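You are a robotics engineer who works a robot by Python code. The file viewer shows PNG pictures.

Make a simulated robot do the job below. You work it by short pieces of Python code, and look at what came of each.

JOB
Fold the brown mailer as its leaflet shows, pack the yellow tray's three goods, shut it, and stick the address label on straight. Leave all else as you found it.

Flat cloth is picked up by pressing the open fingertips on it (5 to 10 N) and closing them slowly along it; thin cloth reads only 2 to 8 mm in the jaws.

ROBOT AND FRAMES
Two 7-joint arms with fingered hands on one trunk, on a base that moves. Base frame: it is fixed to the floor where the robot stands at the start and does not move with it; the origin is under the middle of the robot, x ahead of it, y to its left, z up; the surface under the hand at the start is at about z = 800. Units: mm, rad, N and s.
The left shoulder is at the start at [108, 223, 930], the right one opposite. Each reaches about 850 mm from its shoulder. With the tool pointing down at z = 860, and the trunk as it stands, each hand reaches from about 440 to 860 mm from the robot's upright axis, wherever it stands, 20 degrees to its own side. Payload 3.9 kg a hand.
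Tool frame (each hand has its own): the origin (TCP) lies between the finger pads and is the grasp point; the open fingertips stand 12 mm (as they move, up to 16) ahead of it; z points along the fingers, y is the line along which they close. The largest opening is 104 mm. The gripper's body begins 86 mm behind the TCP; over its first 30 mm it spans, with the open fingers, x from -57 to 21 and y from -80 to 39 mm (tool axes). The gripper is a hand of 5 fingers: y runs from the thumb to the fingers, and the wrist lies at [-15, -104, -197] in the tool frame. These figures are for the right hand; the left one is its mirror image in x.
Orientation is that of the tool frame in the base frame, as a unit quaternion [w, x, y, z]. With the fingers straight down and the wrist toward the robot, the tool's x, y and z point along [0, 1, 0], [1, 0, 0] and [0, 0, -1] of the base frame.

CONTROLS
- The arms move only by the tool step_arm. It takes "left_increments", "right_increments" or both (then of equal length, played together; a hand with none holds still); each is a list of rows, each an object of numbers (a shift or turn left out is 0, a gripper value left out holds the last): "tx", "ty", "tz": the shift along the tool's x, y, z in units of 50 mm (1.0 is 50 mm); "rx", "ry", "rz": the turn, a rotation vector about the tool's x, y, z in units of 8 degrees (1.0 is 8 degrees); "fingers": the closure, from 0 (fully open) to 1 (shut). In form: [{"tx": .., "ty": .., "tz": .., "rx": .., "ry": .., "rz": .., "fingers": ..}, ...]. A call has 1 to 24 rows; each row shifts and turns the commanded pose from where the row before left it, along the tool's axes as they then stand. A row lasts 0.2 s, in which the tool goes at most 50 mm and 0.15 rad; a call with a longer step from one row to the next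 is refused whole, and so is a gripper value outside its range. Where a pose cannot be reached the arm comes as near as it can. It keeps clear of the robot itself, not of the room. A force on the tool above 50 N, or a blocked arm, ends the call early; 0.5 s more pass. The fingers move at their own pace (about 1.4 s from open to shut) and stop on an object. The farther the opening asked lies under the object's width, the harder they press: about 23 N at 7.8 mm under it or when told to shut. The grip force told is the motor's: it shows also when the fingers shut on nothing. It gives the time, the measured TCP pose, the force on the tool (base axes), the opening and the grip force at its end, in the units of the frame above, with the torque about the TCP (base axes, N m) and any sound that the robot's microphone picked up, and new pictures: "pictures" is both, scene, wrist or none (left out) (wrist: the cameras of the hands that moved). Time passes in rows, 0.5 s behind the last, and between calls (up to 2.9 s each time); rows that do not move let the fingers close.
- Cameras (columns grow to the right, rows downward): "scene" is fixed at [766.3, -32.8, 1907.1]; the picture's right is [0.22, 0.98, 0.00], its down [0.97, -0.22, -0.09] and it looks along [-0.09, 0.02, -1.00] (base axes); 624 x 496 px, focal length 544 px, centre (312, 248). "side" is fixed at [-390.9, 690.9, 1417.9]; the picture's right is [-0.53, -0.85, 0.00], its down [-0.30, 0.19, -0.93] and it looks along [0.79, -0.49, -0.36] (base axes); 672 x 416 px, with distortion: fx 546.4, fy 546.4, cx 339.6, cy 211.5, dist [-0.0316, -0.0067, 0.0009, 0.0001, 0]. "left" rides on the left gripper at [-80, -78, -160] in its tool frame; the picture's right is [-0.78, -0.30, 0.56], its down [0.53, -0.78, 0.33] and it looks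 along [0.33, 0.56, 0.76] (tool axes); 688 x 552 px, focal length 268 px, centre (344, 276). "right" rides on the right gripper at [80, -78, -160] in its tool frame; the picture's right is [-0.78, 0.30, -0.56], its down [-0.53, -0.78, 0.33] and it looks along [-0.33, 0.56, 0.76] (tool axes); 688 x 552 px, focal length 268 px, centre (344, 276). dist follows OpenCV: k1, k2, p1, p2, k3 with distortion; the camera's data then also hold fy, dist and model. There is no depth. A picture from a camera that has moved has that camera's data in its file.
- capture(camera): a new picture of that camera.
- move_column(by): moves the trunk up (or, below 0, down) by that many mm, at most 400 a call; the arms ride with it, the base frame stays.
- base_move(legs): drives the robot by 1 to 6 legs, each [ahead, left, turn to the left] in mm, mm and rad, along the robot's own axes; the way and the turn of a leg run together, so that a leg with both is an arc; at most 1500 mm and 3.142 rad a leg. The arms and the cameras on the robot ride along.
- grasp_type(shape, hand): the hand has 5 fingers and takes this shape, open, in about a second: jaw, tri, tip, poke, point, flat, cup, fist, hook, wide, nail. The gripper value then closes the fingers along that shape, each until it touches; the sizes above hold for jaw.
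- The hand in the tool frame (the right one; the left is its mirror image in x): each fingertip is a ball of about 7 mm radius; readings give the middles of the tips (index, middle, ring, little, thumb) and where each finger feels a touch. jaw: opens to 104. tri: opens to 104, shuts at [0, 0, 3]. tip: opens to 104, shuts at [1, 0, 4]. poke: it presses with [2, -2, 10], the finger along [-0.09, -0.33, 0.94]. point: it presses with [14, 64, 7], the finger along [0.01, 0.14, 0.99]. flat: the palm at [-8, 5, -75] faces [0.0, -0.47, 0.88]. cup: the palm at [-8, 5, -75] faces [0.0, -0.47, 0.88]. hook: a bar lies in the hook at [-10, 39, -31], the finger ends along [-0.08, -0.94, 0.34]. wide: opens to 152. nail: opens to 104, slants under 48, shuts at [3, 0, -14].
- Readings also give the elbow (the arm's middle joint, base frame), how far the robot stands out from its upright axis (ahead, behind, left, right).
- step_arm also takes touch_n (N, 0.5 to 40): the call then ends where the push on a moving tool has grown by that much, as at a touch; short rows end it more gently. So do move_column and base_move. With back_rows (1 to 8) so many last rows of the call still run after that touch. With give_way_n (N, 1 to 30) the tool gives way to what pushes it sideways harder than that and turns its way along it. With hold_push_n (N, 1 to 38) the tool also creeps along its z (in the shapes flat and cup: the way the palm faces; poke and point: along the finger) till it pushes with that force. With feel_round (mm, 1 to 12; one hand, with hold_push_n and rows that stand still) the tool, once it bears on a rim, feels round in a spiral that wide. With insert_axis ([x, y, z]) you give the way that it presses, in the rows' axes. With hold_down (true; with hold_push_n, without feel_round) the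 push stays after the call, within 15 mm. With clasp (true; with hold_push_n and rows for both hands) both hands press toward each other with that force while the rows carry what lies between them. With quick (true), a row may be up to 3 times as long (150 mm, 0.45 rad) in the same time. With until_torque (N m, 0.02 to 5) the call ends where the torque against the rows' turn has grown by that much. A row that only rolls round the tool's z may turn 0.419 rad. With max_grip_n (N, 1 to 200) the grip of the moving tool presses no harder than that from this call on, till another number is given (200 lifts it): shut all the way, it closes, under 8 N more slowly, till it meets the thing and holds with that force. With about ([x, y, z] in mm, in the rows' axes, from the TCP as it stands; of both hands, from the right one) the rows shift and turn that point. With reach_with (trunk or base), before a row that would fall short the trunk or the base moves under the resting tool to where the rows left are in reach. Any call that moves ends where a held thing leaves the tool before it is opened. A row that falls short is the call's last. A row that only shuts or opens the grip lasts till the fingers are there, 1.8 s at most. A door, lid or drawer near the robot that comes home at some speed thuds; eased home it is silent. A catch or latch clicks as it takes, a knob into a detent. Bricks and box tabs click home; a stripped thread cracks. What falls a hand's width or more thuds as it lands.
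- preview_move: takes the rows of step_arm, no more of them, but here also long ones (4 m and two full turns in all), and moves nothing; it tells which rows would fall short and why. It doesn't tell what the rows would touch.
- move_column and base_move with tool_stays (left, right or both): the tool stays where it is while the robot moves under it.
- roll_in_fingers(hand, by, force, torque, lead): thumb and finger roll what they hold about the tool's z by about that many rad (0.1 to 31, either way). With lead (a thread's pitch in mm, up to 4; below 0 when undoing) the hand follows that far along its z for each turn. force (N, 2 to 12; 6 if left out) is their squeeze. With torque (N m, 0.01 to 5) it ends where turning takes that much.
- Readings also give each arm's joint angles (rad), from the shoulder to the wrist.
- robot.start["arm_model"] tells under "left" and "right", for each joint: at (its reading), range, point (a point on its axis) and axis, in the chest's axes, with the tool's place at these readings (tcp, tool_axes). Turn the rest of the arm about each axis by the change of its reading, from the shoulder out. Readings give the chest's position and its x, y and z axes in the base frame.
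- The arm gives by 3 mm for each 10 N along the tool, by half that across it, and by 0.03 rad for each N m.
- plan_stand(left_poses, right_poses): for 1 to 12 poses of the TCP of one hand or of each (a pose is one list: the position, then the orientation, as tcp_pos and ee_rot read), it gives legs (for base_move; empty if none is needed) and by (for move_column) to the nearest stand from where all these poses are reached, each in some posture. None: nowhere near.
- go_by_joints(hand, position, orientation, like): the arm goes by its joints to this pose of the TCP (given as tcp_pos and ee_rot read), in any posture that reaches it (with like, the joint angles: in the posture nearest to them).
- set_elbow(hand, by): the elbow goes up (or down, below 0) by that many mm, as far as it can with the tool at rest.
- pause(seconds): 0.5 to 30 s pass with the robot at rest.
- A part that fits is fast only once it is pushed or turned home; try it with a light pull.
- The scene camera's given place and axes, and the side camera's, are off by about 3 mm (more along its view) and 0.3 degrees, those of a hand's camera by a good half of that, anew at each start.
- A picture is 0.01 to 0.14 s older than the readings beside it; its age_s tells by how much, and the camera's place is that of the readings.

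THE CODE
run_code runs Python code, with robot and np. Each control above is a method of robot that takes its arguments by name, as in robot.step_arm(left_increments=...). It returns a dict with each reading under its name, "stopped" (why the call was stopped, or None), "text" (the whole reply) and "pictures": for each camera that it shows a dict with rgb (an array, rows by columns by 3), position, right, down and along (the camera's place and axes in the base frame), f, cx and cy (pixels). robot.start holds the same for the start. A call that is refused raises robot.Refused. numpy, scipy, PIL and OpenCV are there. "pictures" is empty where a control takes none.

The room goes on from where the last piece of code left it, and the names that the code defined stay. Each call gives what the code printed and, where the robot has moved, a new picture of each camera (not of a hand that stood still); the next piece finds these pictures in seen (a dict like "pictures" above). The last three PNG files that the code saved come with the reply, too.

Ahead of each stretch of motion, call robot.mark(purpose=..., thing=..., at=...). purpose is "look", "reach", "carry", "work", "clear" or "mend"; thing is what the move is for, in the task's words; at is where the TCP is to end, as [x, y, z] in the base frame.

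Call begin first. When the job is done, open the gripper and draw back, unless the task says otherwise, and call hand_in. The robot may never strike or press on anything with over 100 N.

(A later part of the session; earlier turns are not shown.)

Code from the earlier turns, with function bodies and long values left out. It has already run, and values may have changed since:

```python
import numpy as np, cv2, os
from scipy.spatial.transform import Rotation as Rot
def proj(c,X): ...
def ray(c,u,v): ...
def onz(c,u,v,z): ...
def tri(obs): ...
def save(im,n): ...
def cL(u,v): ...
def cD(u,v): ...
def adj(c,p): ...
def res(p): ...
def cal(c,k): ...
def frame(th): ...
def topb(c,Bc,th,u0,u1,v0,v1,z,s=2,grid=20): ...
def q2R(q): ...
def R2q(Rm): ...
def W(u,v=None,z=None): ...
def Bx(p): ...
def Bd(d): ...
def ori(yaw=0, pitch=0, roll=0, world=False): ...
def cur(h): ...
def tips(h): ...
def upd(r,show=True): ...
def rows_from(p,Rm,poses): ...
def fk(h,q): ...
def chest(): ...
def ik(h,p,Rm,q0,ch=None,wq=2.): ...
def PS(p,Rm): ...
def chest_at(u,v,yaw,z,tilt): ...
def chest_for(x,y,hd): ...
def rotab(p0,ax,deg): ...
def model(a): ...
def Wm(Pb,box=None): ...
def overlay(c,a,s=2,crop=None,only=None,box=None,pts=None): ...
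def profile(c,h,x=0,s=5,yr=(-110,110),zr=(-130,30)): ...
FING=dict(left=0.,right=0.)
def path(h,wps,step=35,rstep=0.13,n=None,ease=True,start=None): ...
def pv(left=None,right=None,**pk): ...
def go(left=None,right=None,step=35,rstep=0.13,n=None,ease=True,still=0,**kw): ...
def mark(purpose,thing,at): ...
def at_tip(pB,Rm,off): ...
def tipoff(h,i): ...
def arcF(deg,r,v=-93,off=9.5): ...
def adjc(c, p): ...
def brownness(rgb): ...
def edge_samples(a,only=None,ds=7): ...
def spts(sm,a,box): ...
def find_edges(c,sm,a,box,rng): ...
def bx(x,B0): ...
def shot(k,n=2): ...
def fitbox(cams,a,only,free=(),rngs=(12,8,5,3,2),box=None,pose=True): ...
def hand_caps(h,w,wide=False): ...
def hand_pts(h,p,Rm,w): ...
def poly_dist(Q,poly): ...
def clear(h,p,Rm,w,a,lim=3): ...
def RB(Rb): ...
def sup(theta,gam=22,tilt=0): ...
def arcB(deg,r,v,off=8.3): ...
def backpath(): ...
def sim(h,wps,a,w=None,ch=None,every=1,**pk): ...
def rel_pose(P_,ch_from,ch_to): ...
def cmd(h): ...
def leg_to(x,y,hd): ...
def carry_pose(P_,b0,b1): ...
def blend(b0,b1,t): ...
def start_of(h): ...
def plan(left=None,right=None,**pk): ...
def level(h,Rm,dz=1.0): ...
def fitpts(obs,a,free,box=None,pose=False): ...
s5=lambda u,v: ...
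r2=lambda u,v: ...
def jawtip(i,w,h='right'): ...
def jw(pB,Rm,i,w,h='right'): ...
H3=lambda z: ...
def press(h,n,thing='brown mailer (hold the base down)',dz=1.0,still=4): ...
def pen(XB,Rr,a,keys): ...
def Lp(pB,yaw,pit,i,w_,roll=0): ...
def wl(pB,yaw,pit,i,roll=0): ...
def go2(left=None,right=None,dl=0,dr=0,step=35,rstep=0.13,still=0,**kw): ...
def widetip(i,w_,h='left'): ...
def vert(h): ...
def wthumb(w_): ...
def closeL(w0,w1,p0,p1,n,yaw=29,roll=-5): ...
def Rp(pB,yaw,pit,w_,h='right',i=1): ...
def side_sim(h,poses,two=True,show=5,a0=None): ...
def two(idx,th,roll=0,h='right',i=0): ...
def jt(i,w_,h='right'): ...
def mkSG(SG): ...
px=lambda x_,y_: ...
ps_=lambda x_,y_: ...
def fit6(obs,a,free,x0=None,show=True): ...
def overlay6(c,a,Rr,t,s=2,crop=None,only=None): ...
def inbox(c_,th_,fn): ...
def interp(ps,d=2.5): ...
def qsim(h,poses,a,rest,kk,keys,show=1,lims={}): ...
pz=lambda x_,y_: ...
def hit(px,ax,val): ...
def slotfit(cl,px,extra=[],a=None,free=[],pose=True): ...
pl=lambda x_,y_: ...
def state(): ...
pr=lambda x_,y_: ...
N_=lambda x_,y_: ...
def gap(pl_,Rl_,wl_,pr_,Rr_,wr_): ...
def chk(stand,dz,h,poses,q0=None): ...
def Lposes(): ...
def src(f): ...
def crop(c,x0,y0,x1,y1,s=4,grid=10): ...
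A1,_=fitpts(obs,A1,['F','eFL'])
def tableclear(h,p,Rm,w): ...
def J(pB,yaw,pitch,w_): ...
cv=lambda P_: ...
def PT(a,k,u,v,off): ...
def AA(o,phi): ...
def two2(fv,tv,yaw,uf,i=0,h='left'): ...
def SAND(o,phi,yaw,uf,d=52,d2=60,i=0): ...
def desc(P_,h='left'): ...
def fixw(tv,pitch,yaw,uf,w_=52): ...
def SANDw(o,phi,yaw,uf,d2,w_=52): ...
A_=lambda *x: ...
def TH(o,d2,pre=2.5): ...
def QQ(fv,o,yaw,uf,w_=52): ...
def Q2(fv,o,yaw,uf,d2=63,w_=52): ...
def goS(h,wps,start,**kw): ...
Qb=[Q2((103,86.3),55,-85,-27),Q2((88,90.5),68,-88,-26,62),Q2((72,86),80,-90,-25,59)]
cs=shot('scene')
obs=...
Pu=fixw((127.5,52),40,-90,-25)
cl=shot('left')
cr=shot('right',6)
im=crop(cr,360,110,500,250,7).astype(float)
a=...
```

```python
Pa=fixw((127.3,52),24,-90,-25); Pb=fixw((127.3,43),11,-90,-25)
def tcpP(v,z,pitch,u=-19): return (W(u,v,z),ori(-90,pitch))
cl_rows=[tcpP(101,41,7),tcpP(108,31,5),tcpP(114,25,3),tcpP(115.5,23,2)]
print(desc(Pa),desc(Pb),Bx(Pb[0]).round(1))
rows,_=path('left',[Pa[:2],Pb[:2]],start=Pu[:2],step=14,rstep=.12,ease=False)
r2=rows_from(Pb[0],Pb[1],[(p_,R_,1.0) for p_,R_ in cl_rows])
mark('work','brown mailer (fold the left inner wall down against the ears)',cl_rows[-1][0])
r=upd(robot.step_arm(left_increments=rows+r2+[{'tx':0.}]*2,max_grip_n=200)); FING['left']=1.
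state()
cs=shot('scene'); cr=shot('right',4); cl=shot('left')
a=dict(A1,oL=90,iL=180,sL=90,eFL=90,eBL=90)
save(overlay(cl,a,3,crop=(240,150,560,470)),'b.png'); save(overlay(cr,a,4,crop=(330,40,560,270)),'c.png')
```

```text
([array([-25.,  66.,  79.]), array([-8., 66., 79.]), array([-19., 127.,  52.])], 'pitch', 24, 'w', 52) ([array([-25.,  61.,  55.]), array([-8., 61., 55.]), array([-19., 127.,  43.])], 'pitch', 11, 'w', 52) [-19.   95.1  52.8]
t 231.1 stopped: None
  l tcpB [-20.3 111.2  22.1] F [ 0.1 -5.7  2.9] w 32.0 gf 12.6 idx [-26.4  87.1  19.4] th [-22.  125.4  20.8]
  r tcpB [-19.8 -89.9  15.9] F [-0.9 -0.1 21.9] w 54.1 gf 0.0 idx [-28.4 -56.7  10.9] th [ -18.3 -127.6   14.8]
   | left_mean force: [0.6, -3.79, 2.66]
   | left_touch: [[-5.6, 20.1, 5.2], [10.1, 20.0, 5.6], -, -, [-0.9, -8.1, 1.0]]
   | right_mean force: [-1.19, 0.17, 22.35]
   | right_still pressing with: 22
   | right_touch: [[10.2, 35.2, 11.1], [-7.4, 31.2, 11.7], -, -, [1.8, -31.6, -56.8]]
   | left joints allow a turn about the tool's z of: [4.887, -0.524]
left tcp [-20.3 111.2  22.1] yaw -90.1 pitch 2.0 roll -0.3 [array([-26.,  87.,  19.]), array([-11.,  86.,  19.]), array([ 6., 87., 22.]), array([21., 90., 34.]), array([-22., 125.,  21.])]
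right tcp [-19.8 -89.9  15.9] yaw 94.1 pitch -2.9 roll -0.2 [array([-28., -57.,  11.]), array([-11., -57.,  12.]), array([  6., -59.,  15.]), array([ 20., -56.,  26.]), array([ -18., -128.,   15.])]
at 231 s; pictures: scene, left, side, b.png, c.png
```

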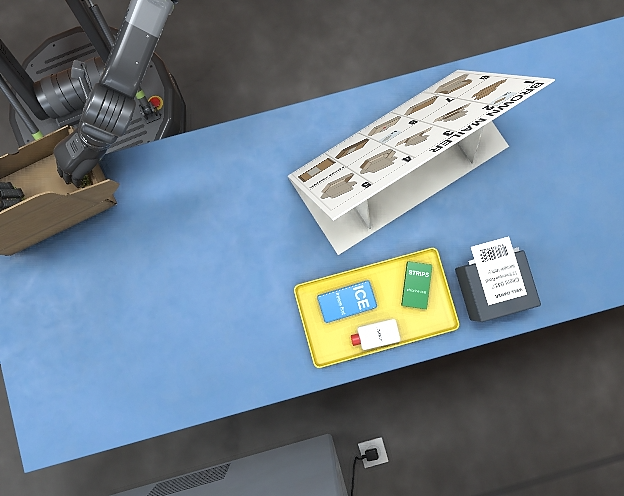

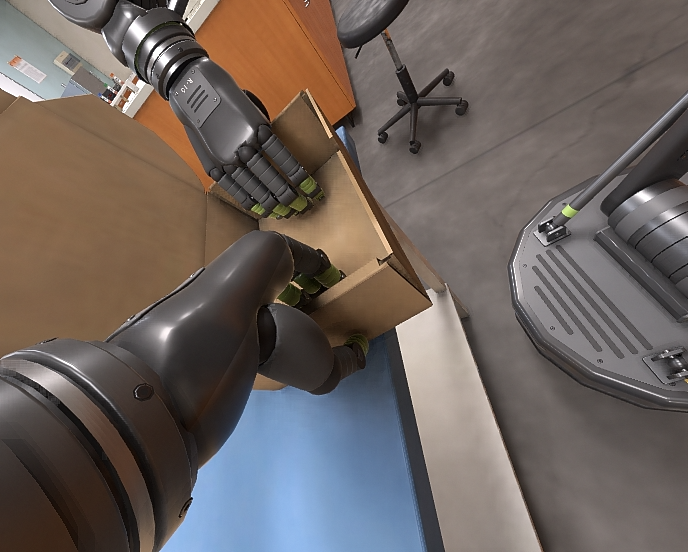

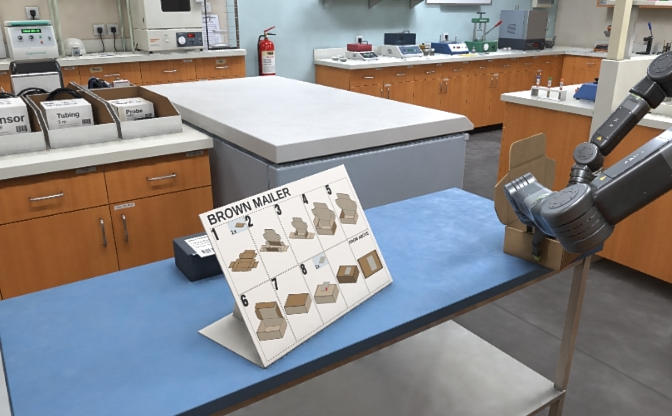

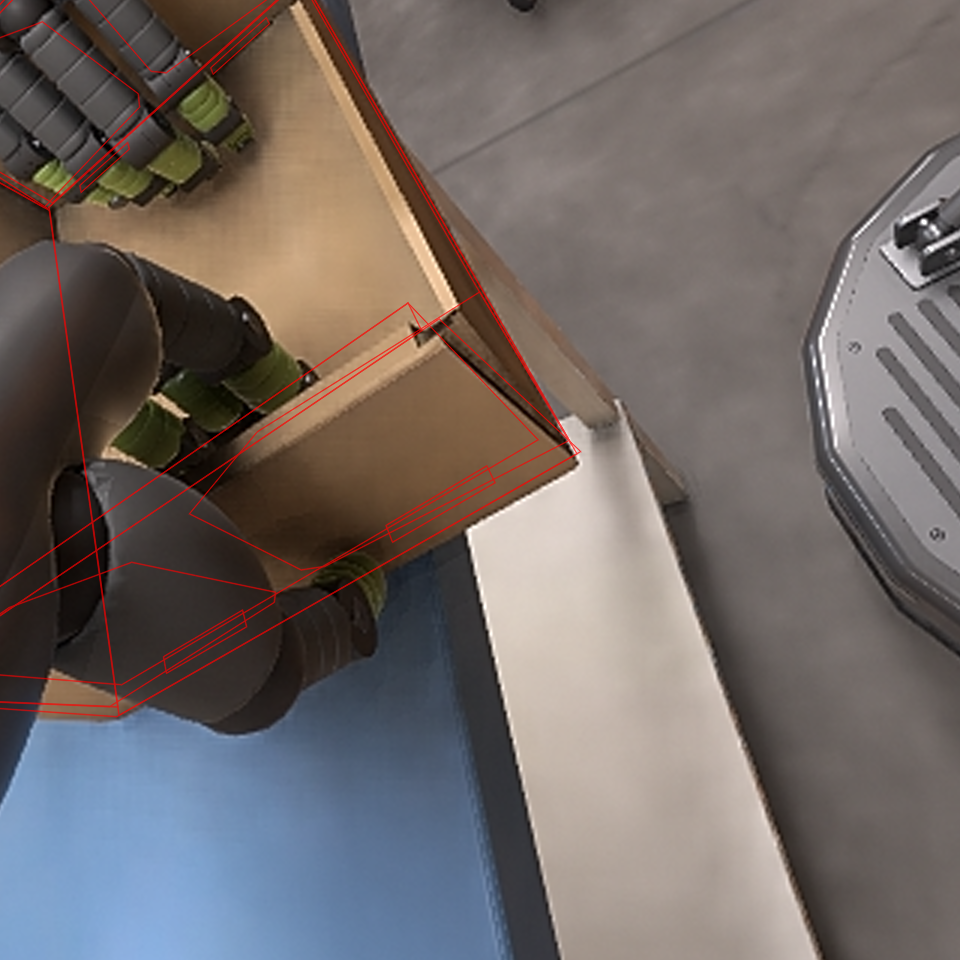

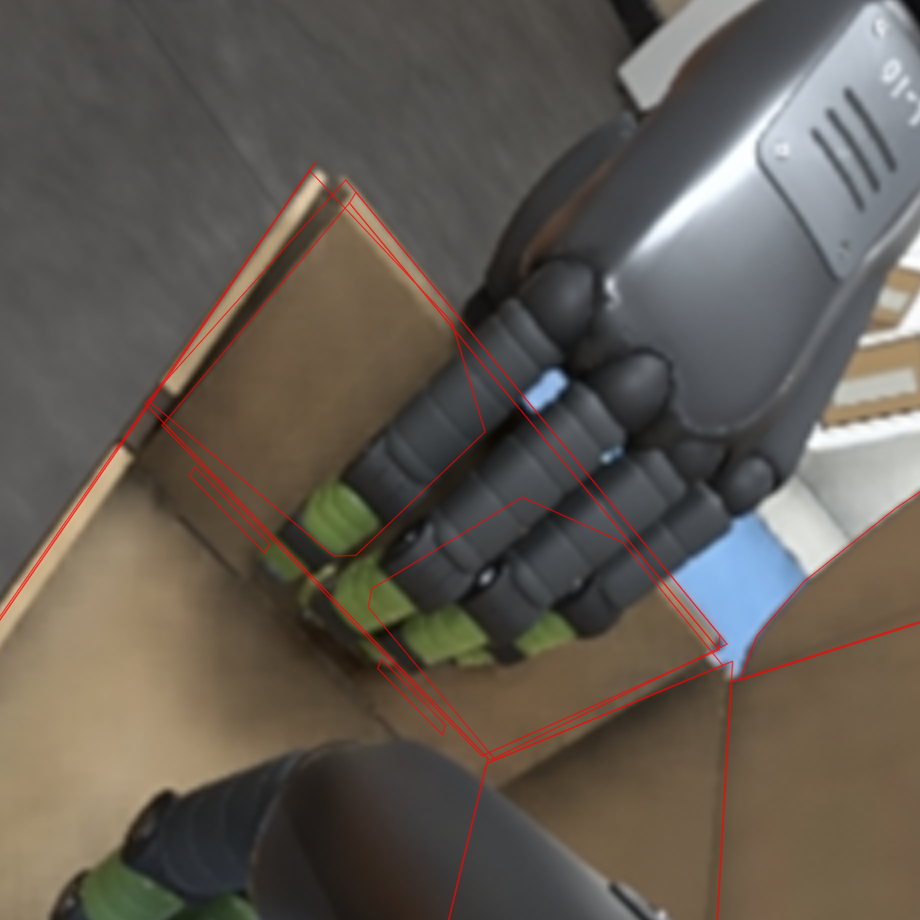

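```python
r=upd(robot.pause(seconds=0.5)); state()
cr=shot('right',6)
im=crop(cr,350,130,490,260,7).astype(float); save(np.clip(255*(im/180)**.7,0,255).astype(np.uint8),'a.png')
cl=shot('left',4); save(crop(cl,310,220,440,330,8),'b.png')
```

```text
t 231.6 stopped: None
  l tcpB [-19.3 113.   23.8] F [ 0.7 -5.8  2.9] w 28.1 gf 15.9 idx [-26.4  89.8  21.3] th [-21.  127.2  22.5]
  r tcpB [-19.7 -90.   15.9] F [-1.4  0.5 22.5] w 54.1 gf 0.7 idx [-28.3 -56.7  10.9] th [ -18.2 -127.7   14.8]
   | left_mean force: [1.75, -5.18, 2.91]
   | left_touch: [[-6.1, 19.5, 4.5], [11.7, 18.9, 6.0], [26.9, 18.1, 1.1], -, [-1.1, -8.3, 1.3]]
   | right_mean force: [-0.95, 0.56, 22.52]
   | right_still pressing with: 22
   | right_touch: [[9.7, 34.9, 10.6], [-6.8, 30.4, 10.9], -, -, [1.9, -32.5, -56.7]]
left tcp [-19.3 113.   23.8] yaw -90.1 pitch 2.1 roll -0.1 [array([-26.,  90.,  21.]), array([-9., 88., 21.]), array([ 8., 89., 24.]), array([24., 94., 38.]), array([-21., 127.,  22.])]
right tcp [-19.7 -90.   15.9] yaw 94.1 pitch -2.9 roll -0.2 [array([-28., -57.,  11.]), array([-11., -57.,  12.]), array([  6., -59.,  15.]), array([ 20., -56.,  26.]), array([ -18., -128.,   15.])]
at 232 s; pictures: scene, left, side, a.png, b.png
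```

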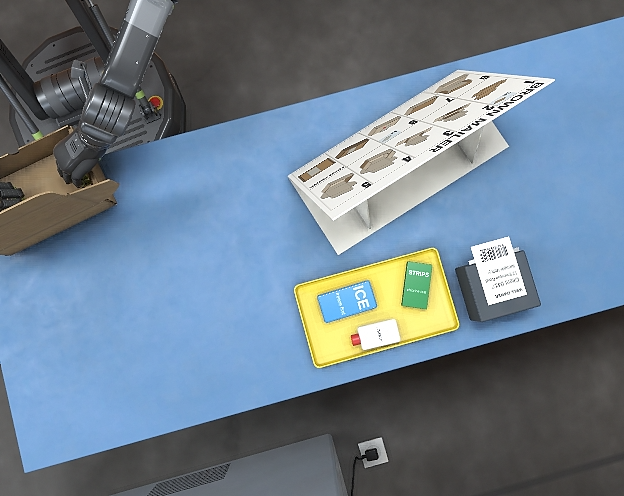

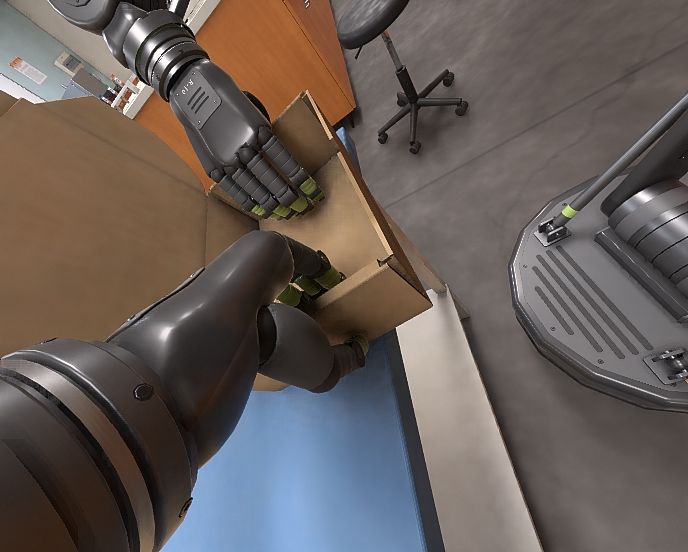

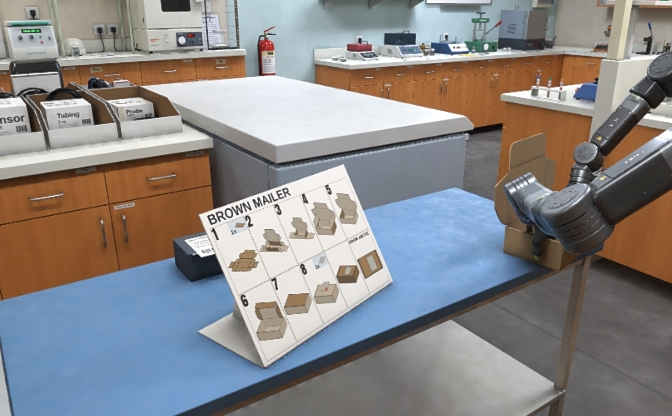

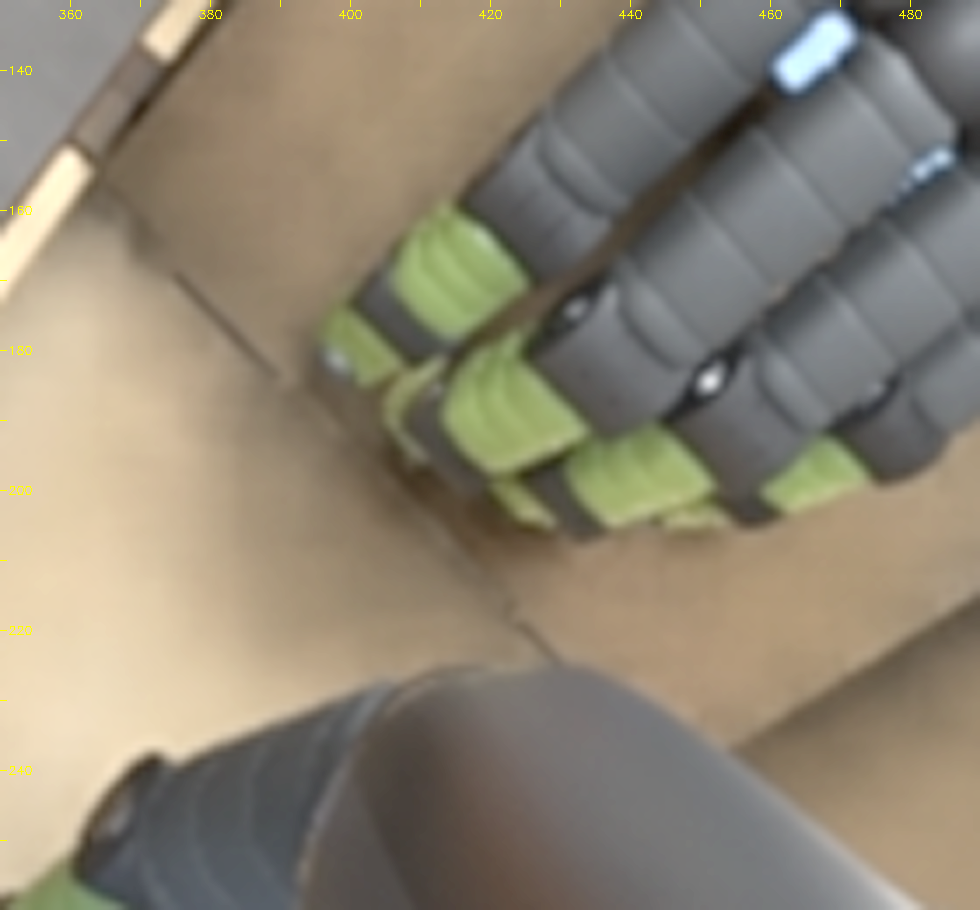

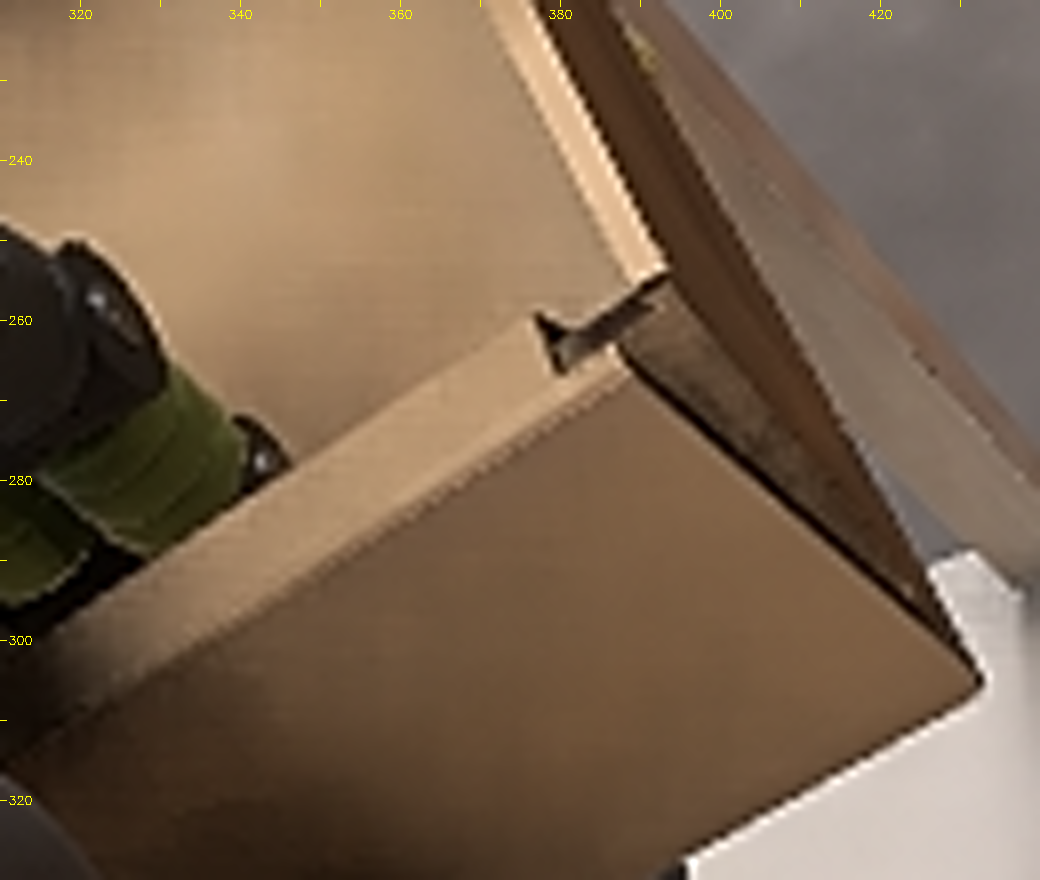

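```python
mark('work','brown mailer (press the left inner wall out against the ears)',cur('left')[0])
r=upd(robot.step_arm(left_increments=[{'fingers':1.0,'tx':0.}]*5)); state()
cr=shot('right',6)
im=crop(cr,350,130,490,260,7).astype(float); save(np.clip(255*(im/180)**.7,0,255).astype(np.uint8),'a.png')
cl=shot('left',4); save(crop(cl,310,220,440,330,8),'b.png')
```

```text
t 232.7 stopped: None
  l tcpB [-19.1 113.2  23.7] F [ 1.  -5.2  2.6] w 27.5 gf 22.6 idx [-26.3  90.   21.2] th [-20.4 126.1  22.3]
  r tcpB [-19.7 -90.   15.9] F [-1.4  0.5 22.8] w 54.1 gf 0.4 idx [-28.3 -56.7  10.9] th [ -18.2 -127.7   14.8]
   | left_mean force: [1.77, -5.56, 2.81]
   | left_touch: [[-6.3, 18.3, 4.8], [10.4, 19.6, 4.7], [26.8, 17.6, 1.8], [42.9, 14.8, -9.8], [-0.9, -8.0, 1.0]]
   | right_mean force: [-1.03, 0.09, 22.59]
   | right_still pressing with: 22
   | right_touch: [[10.3, 34.5, 11.8], [-6.8, 31.6, 11.2], -, -, [1.9, -31.6, -57.3]]
   | left joints allow a turn about the tool's z of: [4.887, -0.524]
left tcp [-19.1 113.2  23.7] yaw -90.3 pitch 2.2 roll -0.3 [array([-26.,  90.,  21.]), array([-8., 89., 20.]), array([ 9., 90., 25.]), array([24., 94., 37.]), array([-20., 126.,  22.])]
right tcp [-19.7 -90.   15.9] yaw 94.1 pitch -2.9 roll -0.2 [array([-28., -57.,  11.]), array([-11., -57.,  12.]), array([  6., -59.,  15.]), array([ 20., -56.,  26.]), array([ -18., -128.,   15.])]
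at 233 s; pictures: scene, side, a.png, b.png
```

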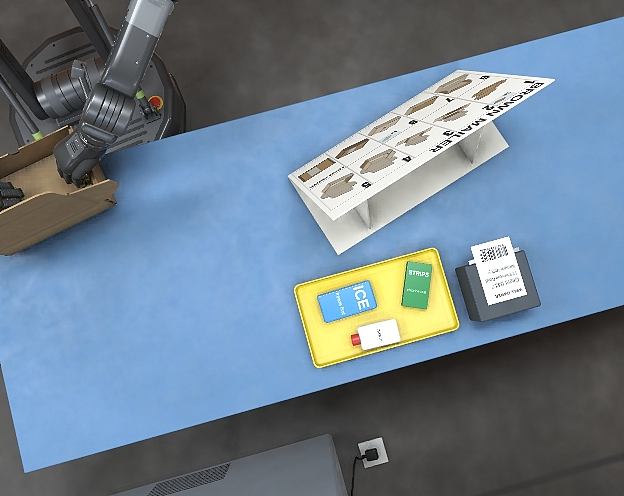

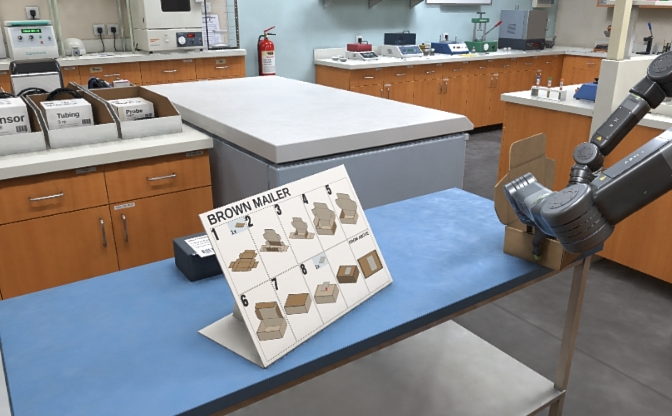

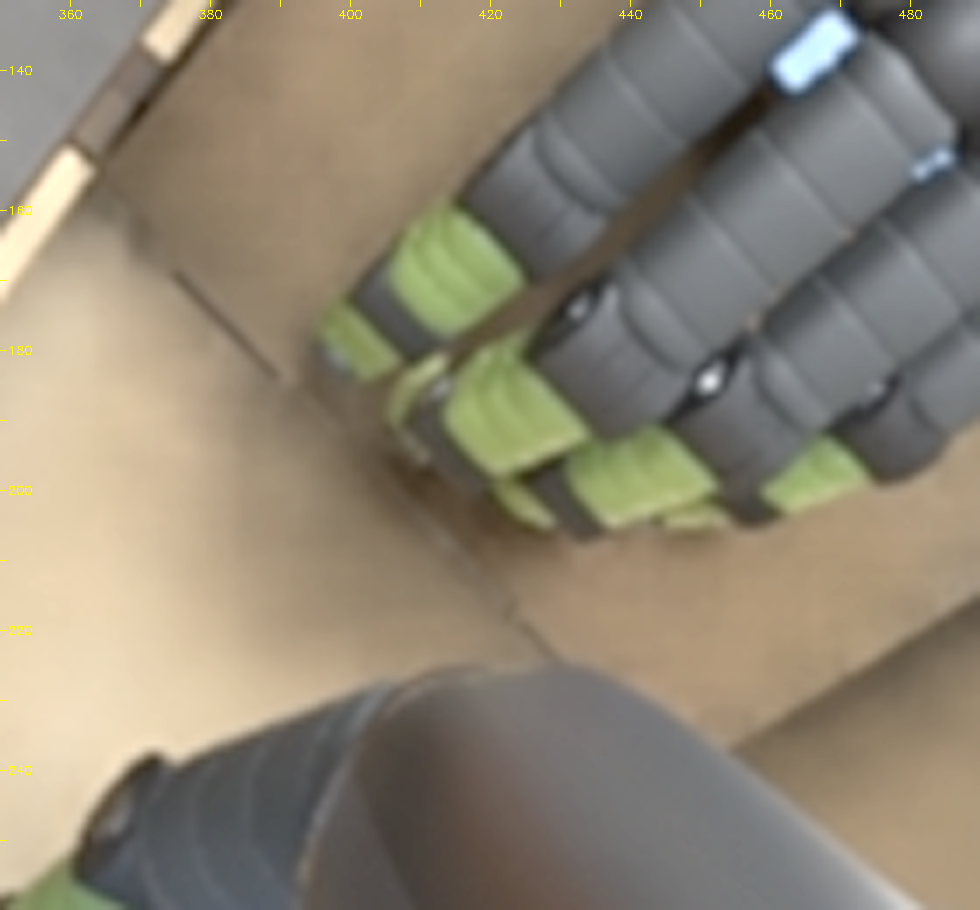

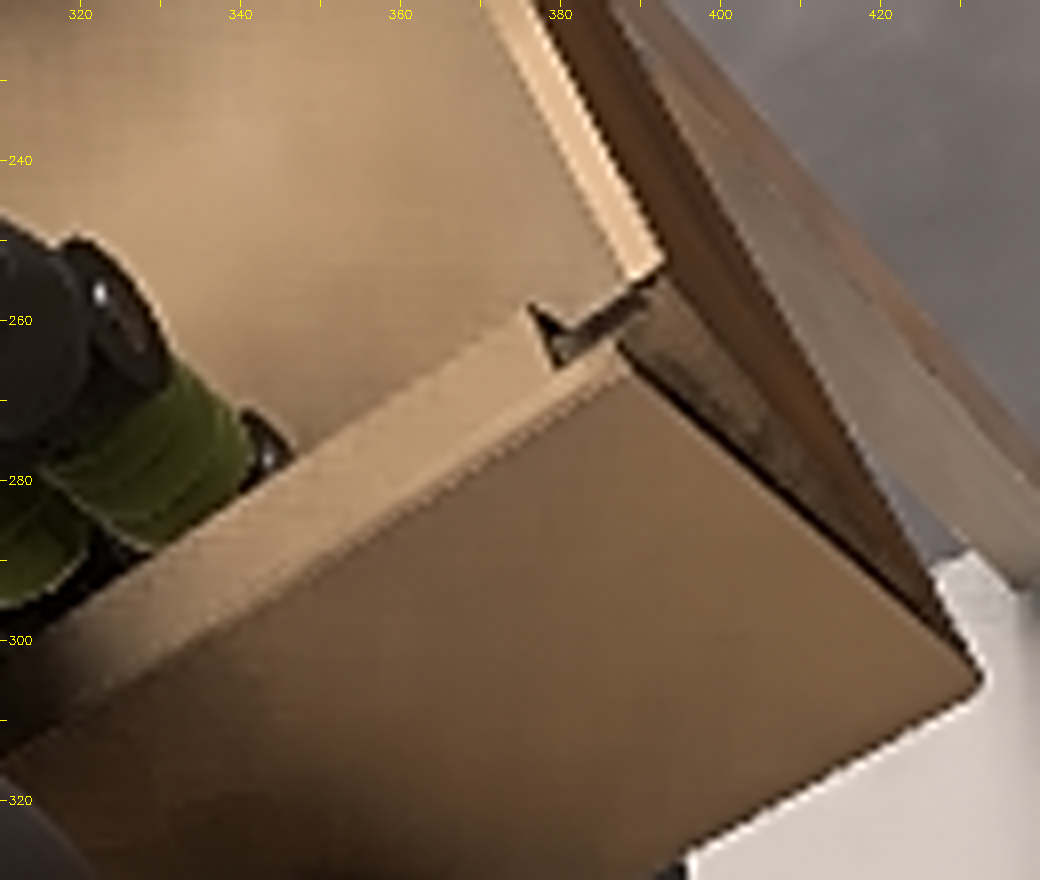

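```python
print(r['text'][:420])
save(crop(cl,365,245,405,280,24,5),'a.png'); save(crop(cr,395,70,435,110,24,5),'b.png'); save(crop(cr,485,180,530,225,20,5),'c.png')
```

```text
t: 232.7
left_tcp_pos: [402.1, -399.9, 824.1]
left_ee_rot: [0.019, 0.992, 0.123, 0.0]
left_contact_force: [2.3, -4.8, 2.6]
left_mean force: [1.77, -5.56, 2.81]
left_moment: [-0.11, -0.04, -0.08]
left_grip_width: 27.5
left_finger_force: 22.6
left_shape: jaw
left_fingertips: [[-7.1, 23.1, 3.4], [11.6, 23.8, 4.6], [28.0, 23.1, -0.4], [43.4, 19.7, -13.2], [-1.3, -12.9, 0.9]]
left_touch: [[-6.3, 18.3, 4.8], [10.4, 19.6, 4
at 233 s; pictures: a.png, b.png, c.png
```

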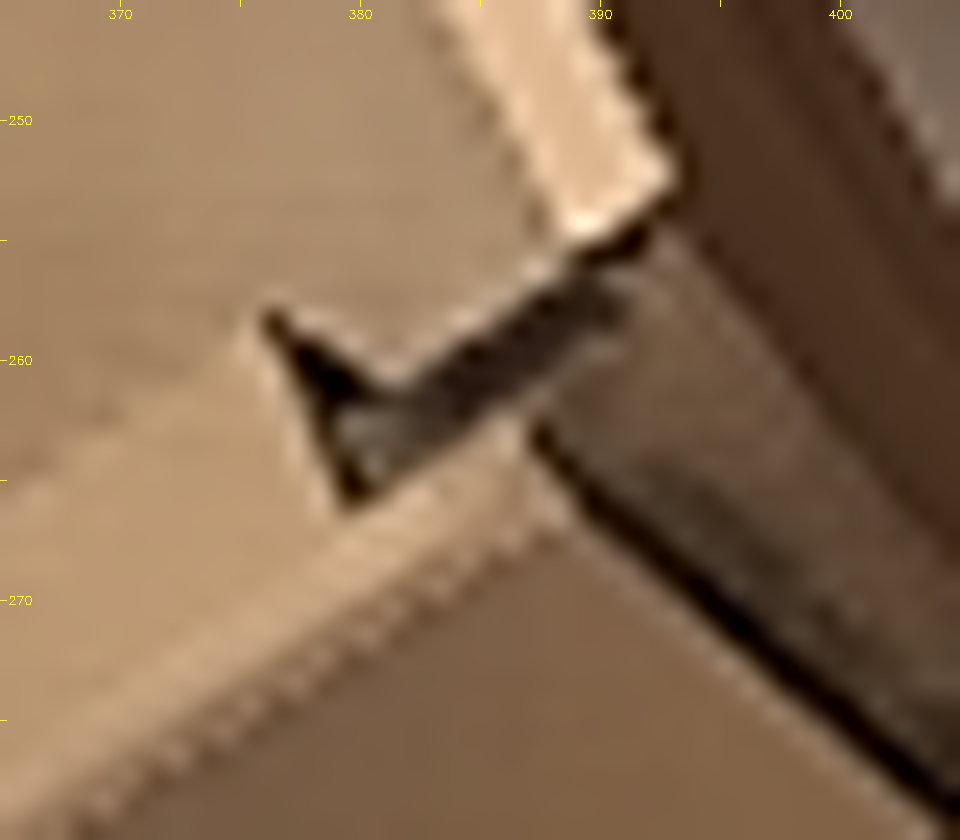

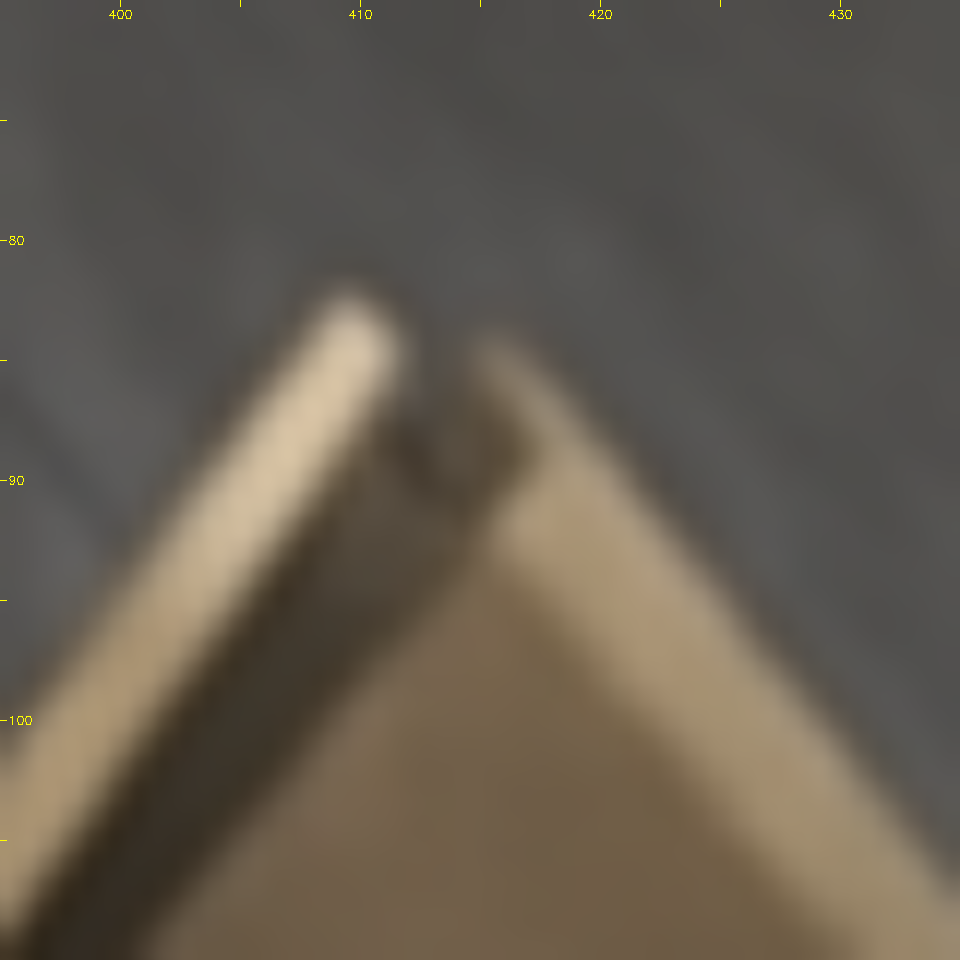

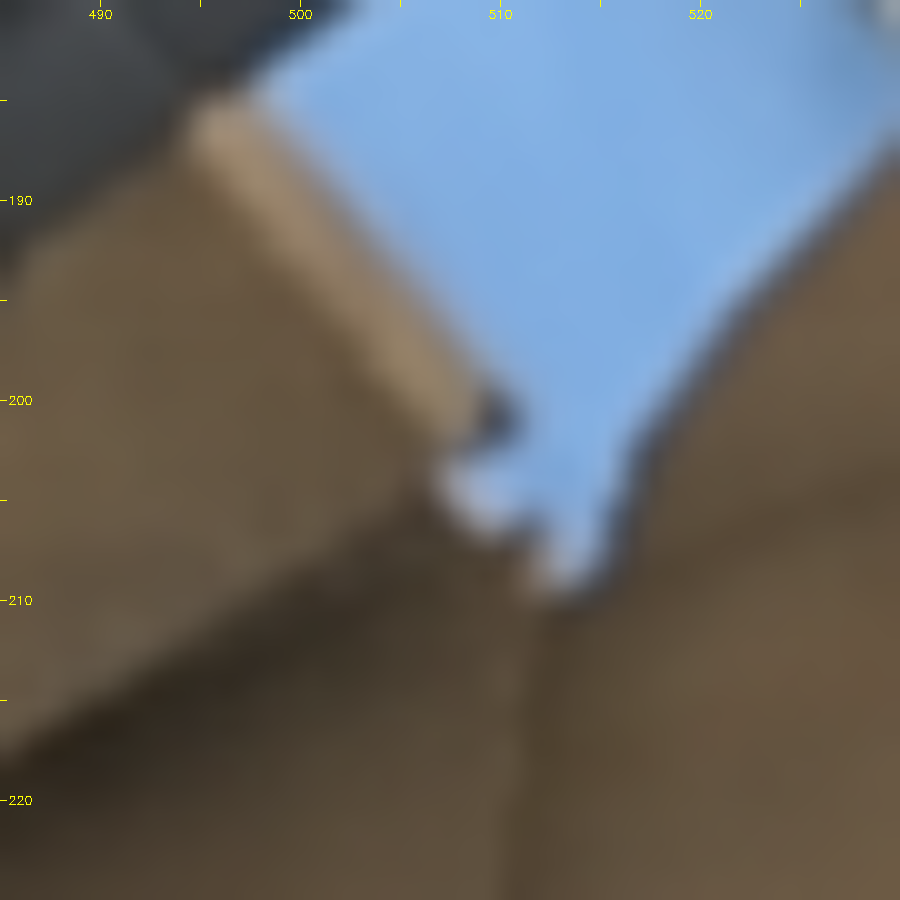

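```python
def T2(pl,pr): 
    o=tri([(cl,A_(*pl)),(cr,A_(*pr))]); return o
for n_,pl,pr in(('front top',(390.8,253.7),(410.2,83.5)),('outer top',(386.5,262.5),(415.3,84.7)),('spine outer',(379.8,266),(418,88.5)),('spine inner',(375.8,258),(415.3,92))):
    o=T2(pl,pr); X=o[0] if isinstance(o,tuple) else o; print(n_,Bx(X).round(1),o[1:] if isinstance(o,tuple) else '')
for n_,c_,px,z in(('outer bottom',cl,(432.5,305),0.),('tab a',cr,(375,169),2),('tab b',cr,(390,184),2),('tab c',cr,(424.5,219),2),('back corner',cr,(451,232),2)):
    print(n_,Bx(onz(c_,A_(*px),800.4+z)).round(1))
print(Bx(cl['position']).round(),Bx(cr['position']).round())
```

```text
Traceback (most recent call last):
  File "code153", line 5, in <module>
    o=T2(pl,pr); X=o[0] if isinstance(o,tuple) else o; print(n_,Bx(X).round(1),o[1:] if isinstance(o,tuple) else '')
  File "code153", line 3, in T2
    o=tri([(cl,A_(*pl)),(cr,A_(*pr))]); return o
  File "code2", line 20, in tri
    for c,u,v in obs:
        ^^^^^
ValueError: not enough values to unpack (expected 3, got 2)
at 233 s; pictures: none, as the robot has not moved
```

```python
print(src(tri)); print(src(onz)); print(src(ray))
for n_,pl,pr in(('front top',(390.8,253.7),(410.2,83.5)),('outer top',(386.5,262.5),(415.3,84.7)),('spine outer',(379.8,266),(418,88.5)),('spine inner',(375.8,258),(415.3,92))):
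    o=tri([(cl,*pl),(cr,*pr)]); X=o[0] if isinstance(o,tuple) else o; print(n_,Bx(X).round(1),o[1:] if isinstance(o,tuple) else '')
for n_,c_,px,z in(('outer bottom',cl,(432.5,305),0.),('tab a',cr,(375,169),2),('tab b',cr,(390,184),2),('tab c',cr,(424.5,219),2),('back corner',cr,(451,232),2)):
    print(n_,Bx(onz(c_,*px,800.4+z)).round(1))
print(Bx(cl['position']).round(),Bx(cr['position']).round())
```

```text
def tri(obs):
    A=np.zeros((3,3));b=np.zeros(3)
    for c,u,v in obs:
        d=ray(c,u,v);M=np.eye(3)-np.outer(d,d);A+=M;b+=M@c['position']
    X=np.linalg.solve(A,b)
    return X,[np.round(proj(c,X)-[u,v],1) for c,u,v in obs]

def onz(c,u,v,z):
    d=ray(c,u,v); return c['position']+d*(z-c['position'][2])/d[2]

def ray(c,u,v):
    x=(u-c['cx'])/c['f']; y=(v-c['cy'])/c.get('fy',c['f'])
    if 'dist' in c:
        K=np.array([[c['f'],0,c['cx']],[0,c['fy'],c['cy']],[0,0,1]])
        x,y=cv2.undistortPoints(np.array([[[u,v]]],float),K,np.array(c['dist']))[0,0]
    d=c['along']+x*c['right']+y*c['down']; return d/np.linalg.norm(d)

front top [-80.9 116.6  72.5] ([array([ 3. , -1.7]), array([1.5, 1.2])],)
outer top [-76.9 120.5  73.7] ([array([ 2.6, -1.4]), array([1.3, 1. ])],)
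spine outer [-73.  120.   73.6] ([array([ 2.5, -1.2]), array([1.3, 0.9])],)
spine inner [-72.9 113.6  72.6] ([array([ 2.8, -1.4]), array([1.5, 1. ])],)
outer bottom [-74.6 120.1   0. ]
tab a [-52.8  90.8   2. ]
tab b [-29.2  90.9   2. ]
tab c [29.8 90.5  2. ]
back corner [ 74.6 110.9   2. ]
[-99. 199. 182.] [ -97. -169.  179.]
at 233 s; pictures: none, as the robot has not moved
```

```python
pc,Rc=cl_rows[-1]
piv=W(-20,127,22)
def rotU(P_,piv,deg,shift=(0,0,0)):
    ax=W(1,0,0)-W(0,0,0); Rq=Rot.from_rotvec(ax*np.radians(-deg)).as_matrix(); return (piv+Rq@(P_[0]-piv)+W(*shift)-W(0,0,0),Rq@P_[1])
P12=rotU((pc,Rc),piv,12)
print(Bx(P12[0]).round(1),desc(P12+(27,)))
mark('work','brown mailer (press the left inner wall out against the ears)',P12[0])
rows=rows_from(pc,Rc,[rotU((pc,Rc),piv,d) for d in(2.5,5,7.5,10,12)])
r=upd(robot.step_arm(left_increments=rows+[{'tx':0.}]*3)); state(); print(r['left_moment'])
cr=shot('right',6)
im=crop(cr,350,130,490,260,7).astype(float); save(np.clip(255*(im/180)**.7,0,255).astype(np.uint8),'a.png')
cl=shot('left',4); save(crop(cl,330,220,460,350,7),'b.png')
```

```text
[-19.  116.   25.4] ([array([-25.,  95.,  26.]), array([-8., 95., 27.]), array([-19., 135.,  17.])], 'pitch', 14, 'w', 27)
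t 234.8 stopped: None
  l tcpB [-19.6 118.5  23. ] F [-0.4  2.  -0.9] w 14.4 gf 22.9 idx [-25.7 106.2  23.2] th [-20.3 124.4  21.3]
  r tcpB [-19.7 -89.6  15.9] F [-2.2 -1.4 23.8] w 53.8 gf 0.4 idx [-27.5 -57.3  11.2] th [ -18.3 -127.3   14.8]
   | left_mean force: [-0.69, 2.5, -1.5]
   | left_touch: [[-5.6, 8.2, 2.2], [11.4, 7.8, 1.1], [27.9, 8.6, -1.8], [42.9, 12.6, -12.3], [-0.7, -2.2, 1.5]]
   | right_mean force: [-0.86, -1.86, 22.67]
   | right_still pressing with: 22
   | right_touch: [[10.0, 35.0, 11.0], [-8.2, 29.5, 11.3], -, -, [1.9, -31.7, -57.0]]
   | left joints allow a turn about the tool's z of: [4.538, -1.222]
left tcp [-19.6 118.5  23. ] yaw -90.3 pitch 13.4 roll -0.3 [array([-26., 106.,  23.]), array([-10., 106.,  22.]), array([  8., 104.,  27.]), array([ 23., 105.,  39.]), array([-20., 124.,  21.])]
right tcp [-19.7 -89.6  15.9] yaw 94.1 pitch -2.9 roll -0.1 [array([-28., -57.,  11.]), array([-11., -57.,  12.]), array([  6., -59.,  15.]), array([ 20., -56.,  26.]), array([ -18., -127.,   15.])]
[0.13, 0.04, -0.24]
at 235 s; pictures: scene, left, side, a.png, b.png
```

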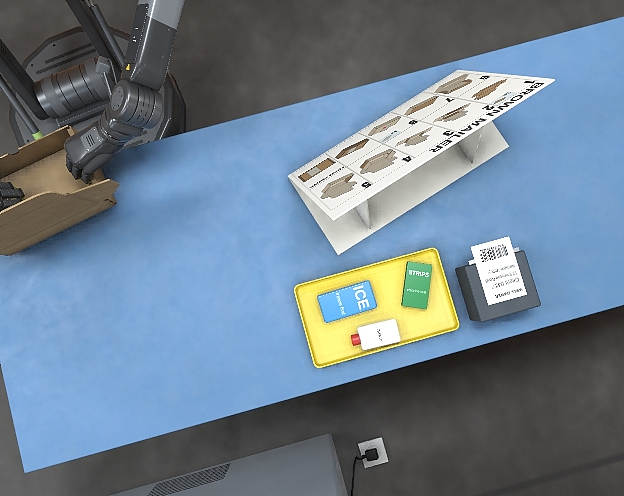

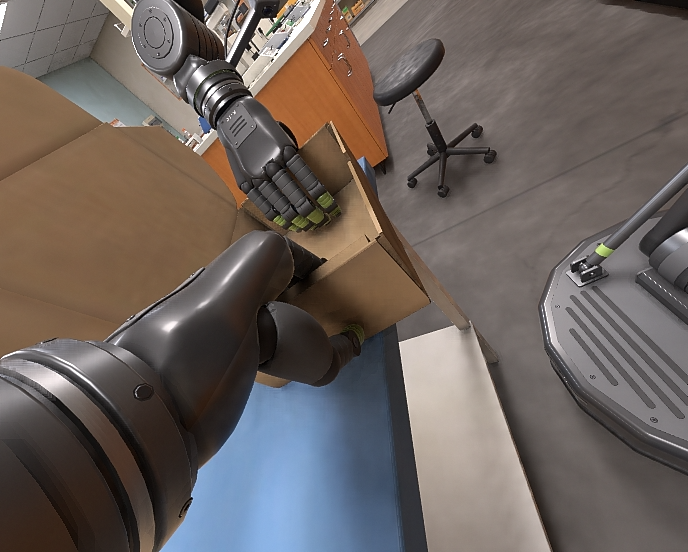

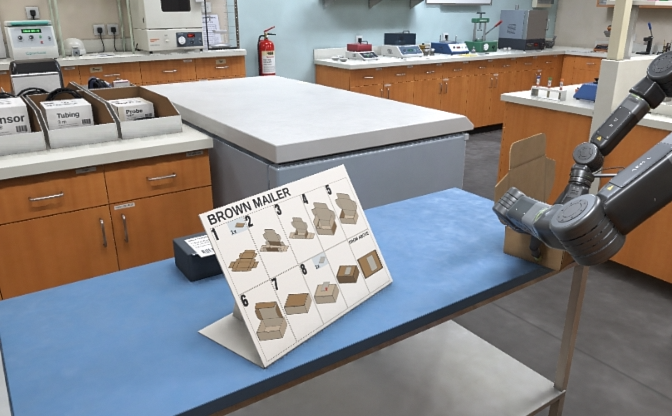

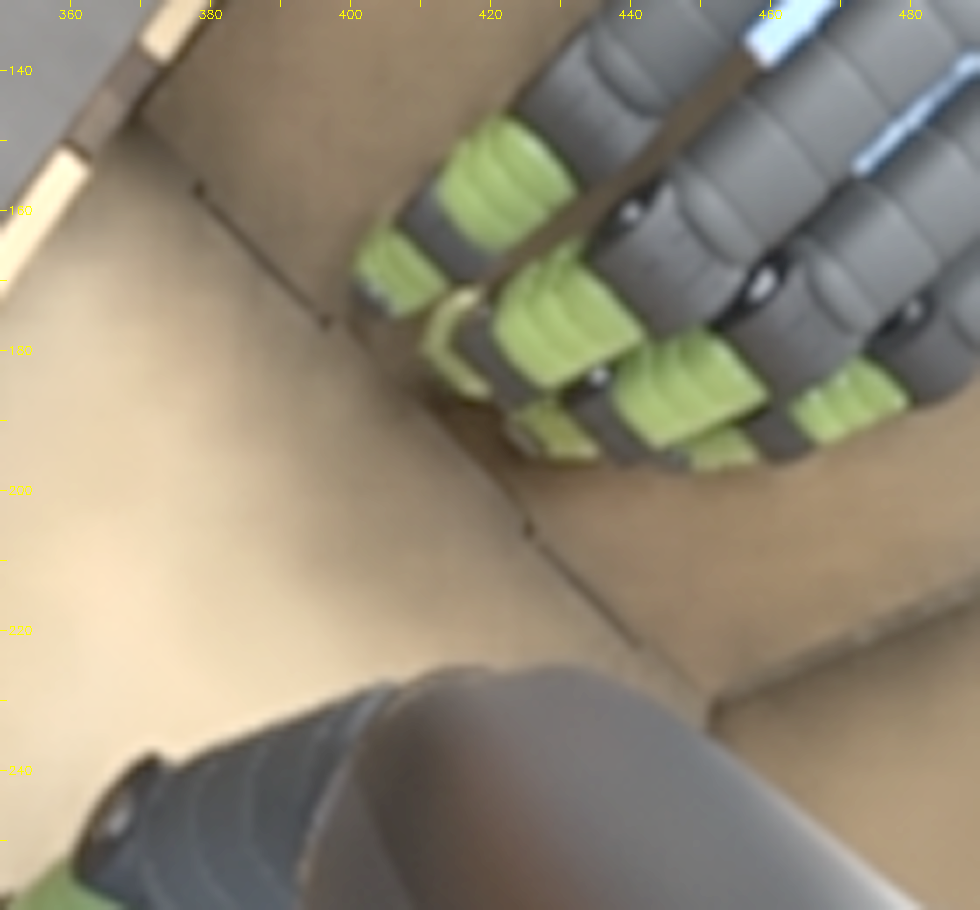

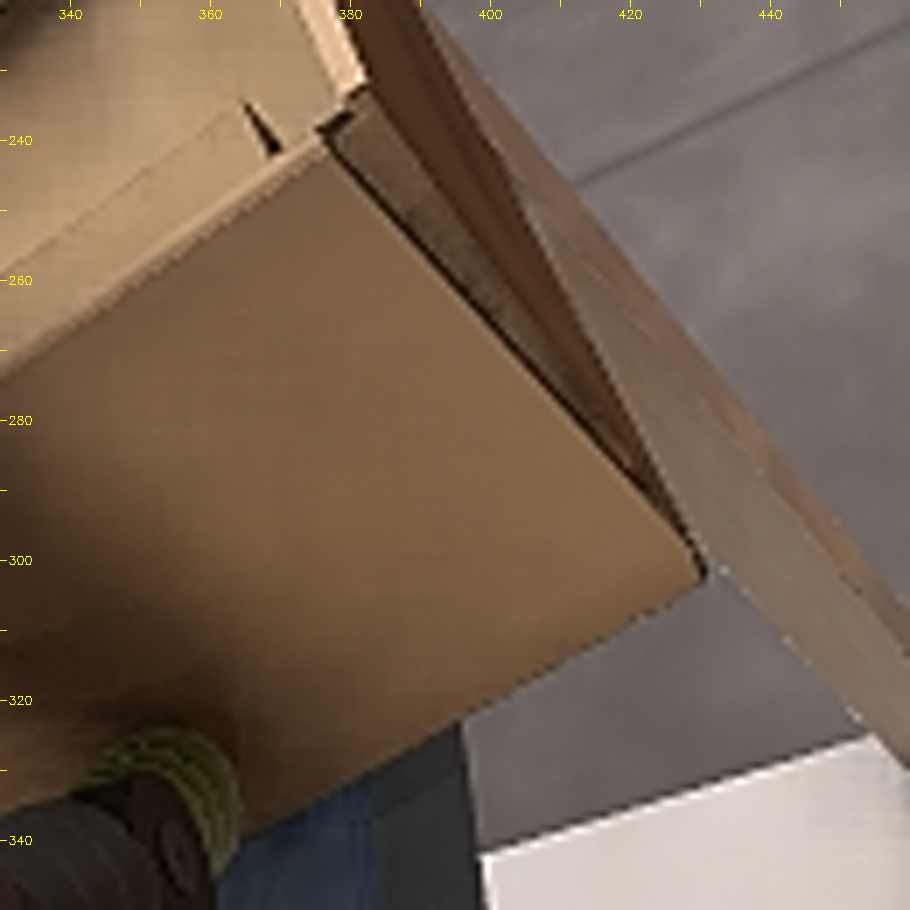

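```python
piv=W(-20,120,22)
Pn_=rotU(P12,piv,-15,(0,1.5,-1.5))
mark('work','brown mailer (draw the left inner wall down into its slots)',Pn_[0])
rows,_=path('left',[Pn_],start=P12,rstep=.055,ease=False)
r=upd(robot.step_arm(left_increments=rows+[{'tx':0.}]*1)); state(); print(r['left_moment'])
cr=shot('right',6)
im=crop(cr,350,130,490,260,7).astype(float); save(np.clip(255*(im/180)**.7,0,255).astype(np.uint8),'a.png')
cl=shot('left',4); save(crop(cl,340,220,450,330,8),'b.png')
```

```text
t 236.2 stopped: None
  l tcpB [-19.8 117.6  23. ] F [-1.   3.1  3.3] w 13.3 gf 22.9 idx [-25.8 105.7  20.1] th [-20.4 124.6  22.8]
  r tcpB [-19.7 -89.7  15.9] F [-0.1 -0.8 22.4] w 53.8 gf 0.1 idx [-27.5 -57.4  11.2] th [ -18.3 -127.4   14.8]
   | left_touch: [[-6.3, 7.8, 3.2], [10.6, 8.1, 2.8], [28.6, 7.9, -0.8], [43.2, 7.8, -12.0], [-0.9, -2.4, 0.5]]
   | right_still pressing with: 22
   | right_touch: [[9.5, 35.5, 11.4], [-8.3, 31.8, 10.2], -, -, [1.8, -31.9, -57.4]]
   | left joints allow a turn about the tool's z of: [6.109, -0.873]
   | heard: click, click
left tcp [-19.8 117.6  23. ] yaw -90.4 pitch -1.1 roll -0.3 [array([-26., 106.,  20.]), array([ -9., 105.,  20.]), array([  9., 104.,  24.]), array([ 23., 104.,  35.]), array([-20., 125.,  23.])]
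right tcp [-19.7 -89.7  15.9] yaw 94.1 pitch -2.9 roll -0.2 [array([-28., -57.,  11.]), array([-11., -57.,  12.]), array([  6., -59.,  15.]), array([ 20., -56.,  26.]), array([ -18., -127.,   15.])]
[-0.07, -0.04, -0.09]
at 236 s; pictures: scene, left, side, a.png, b.png
```

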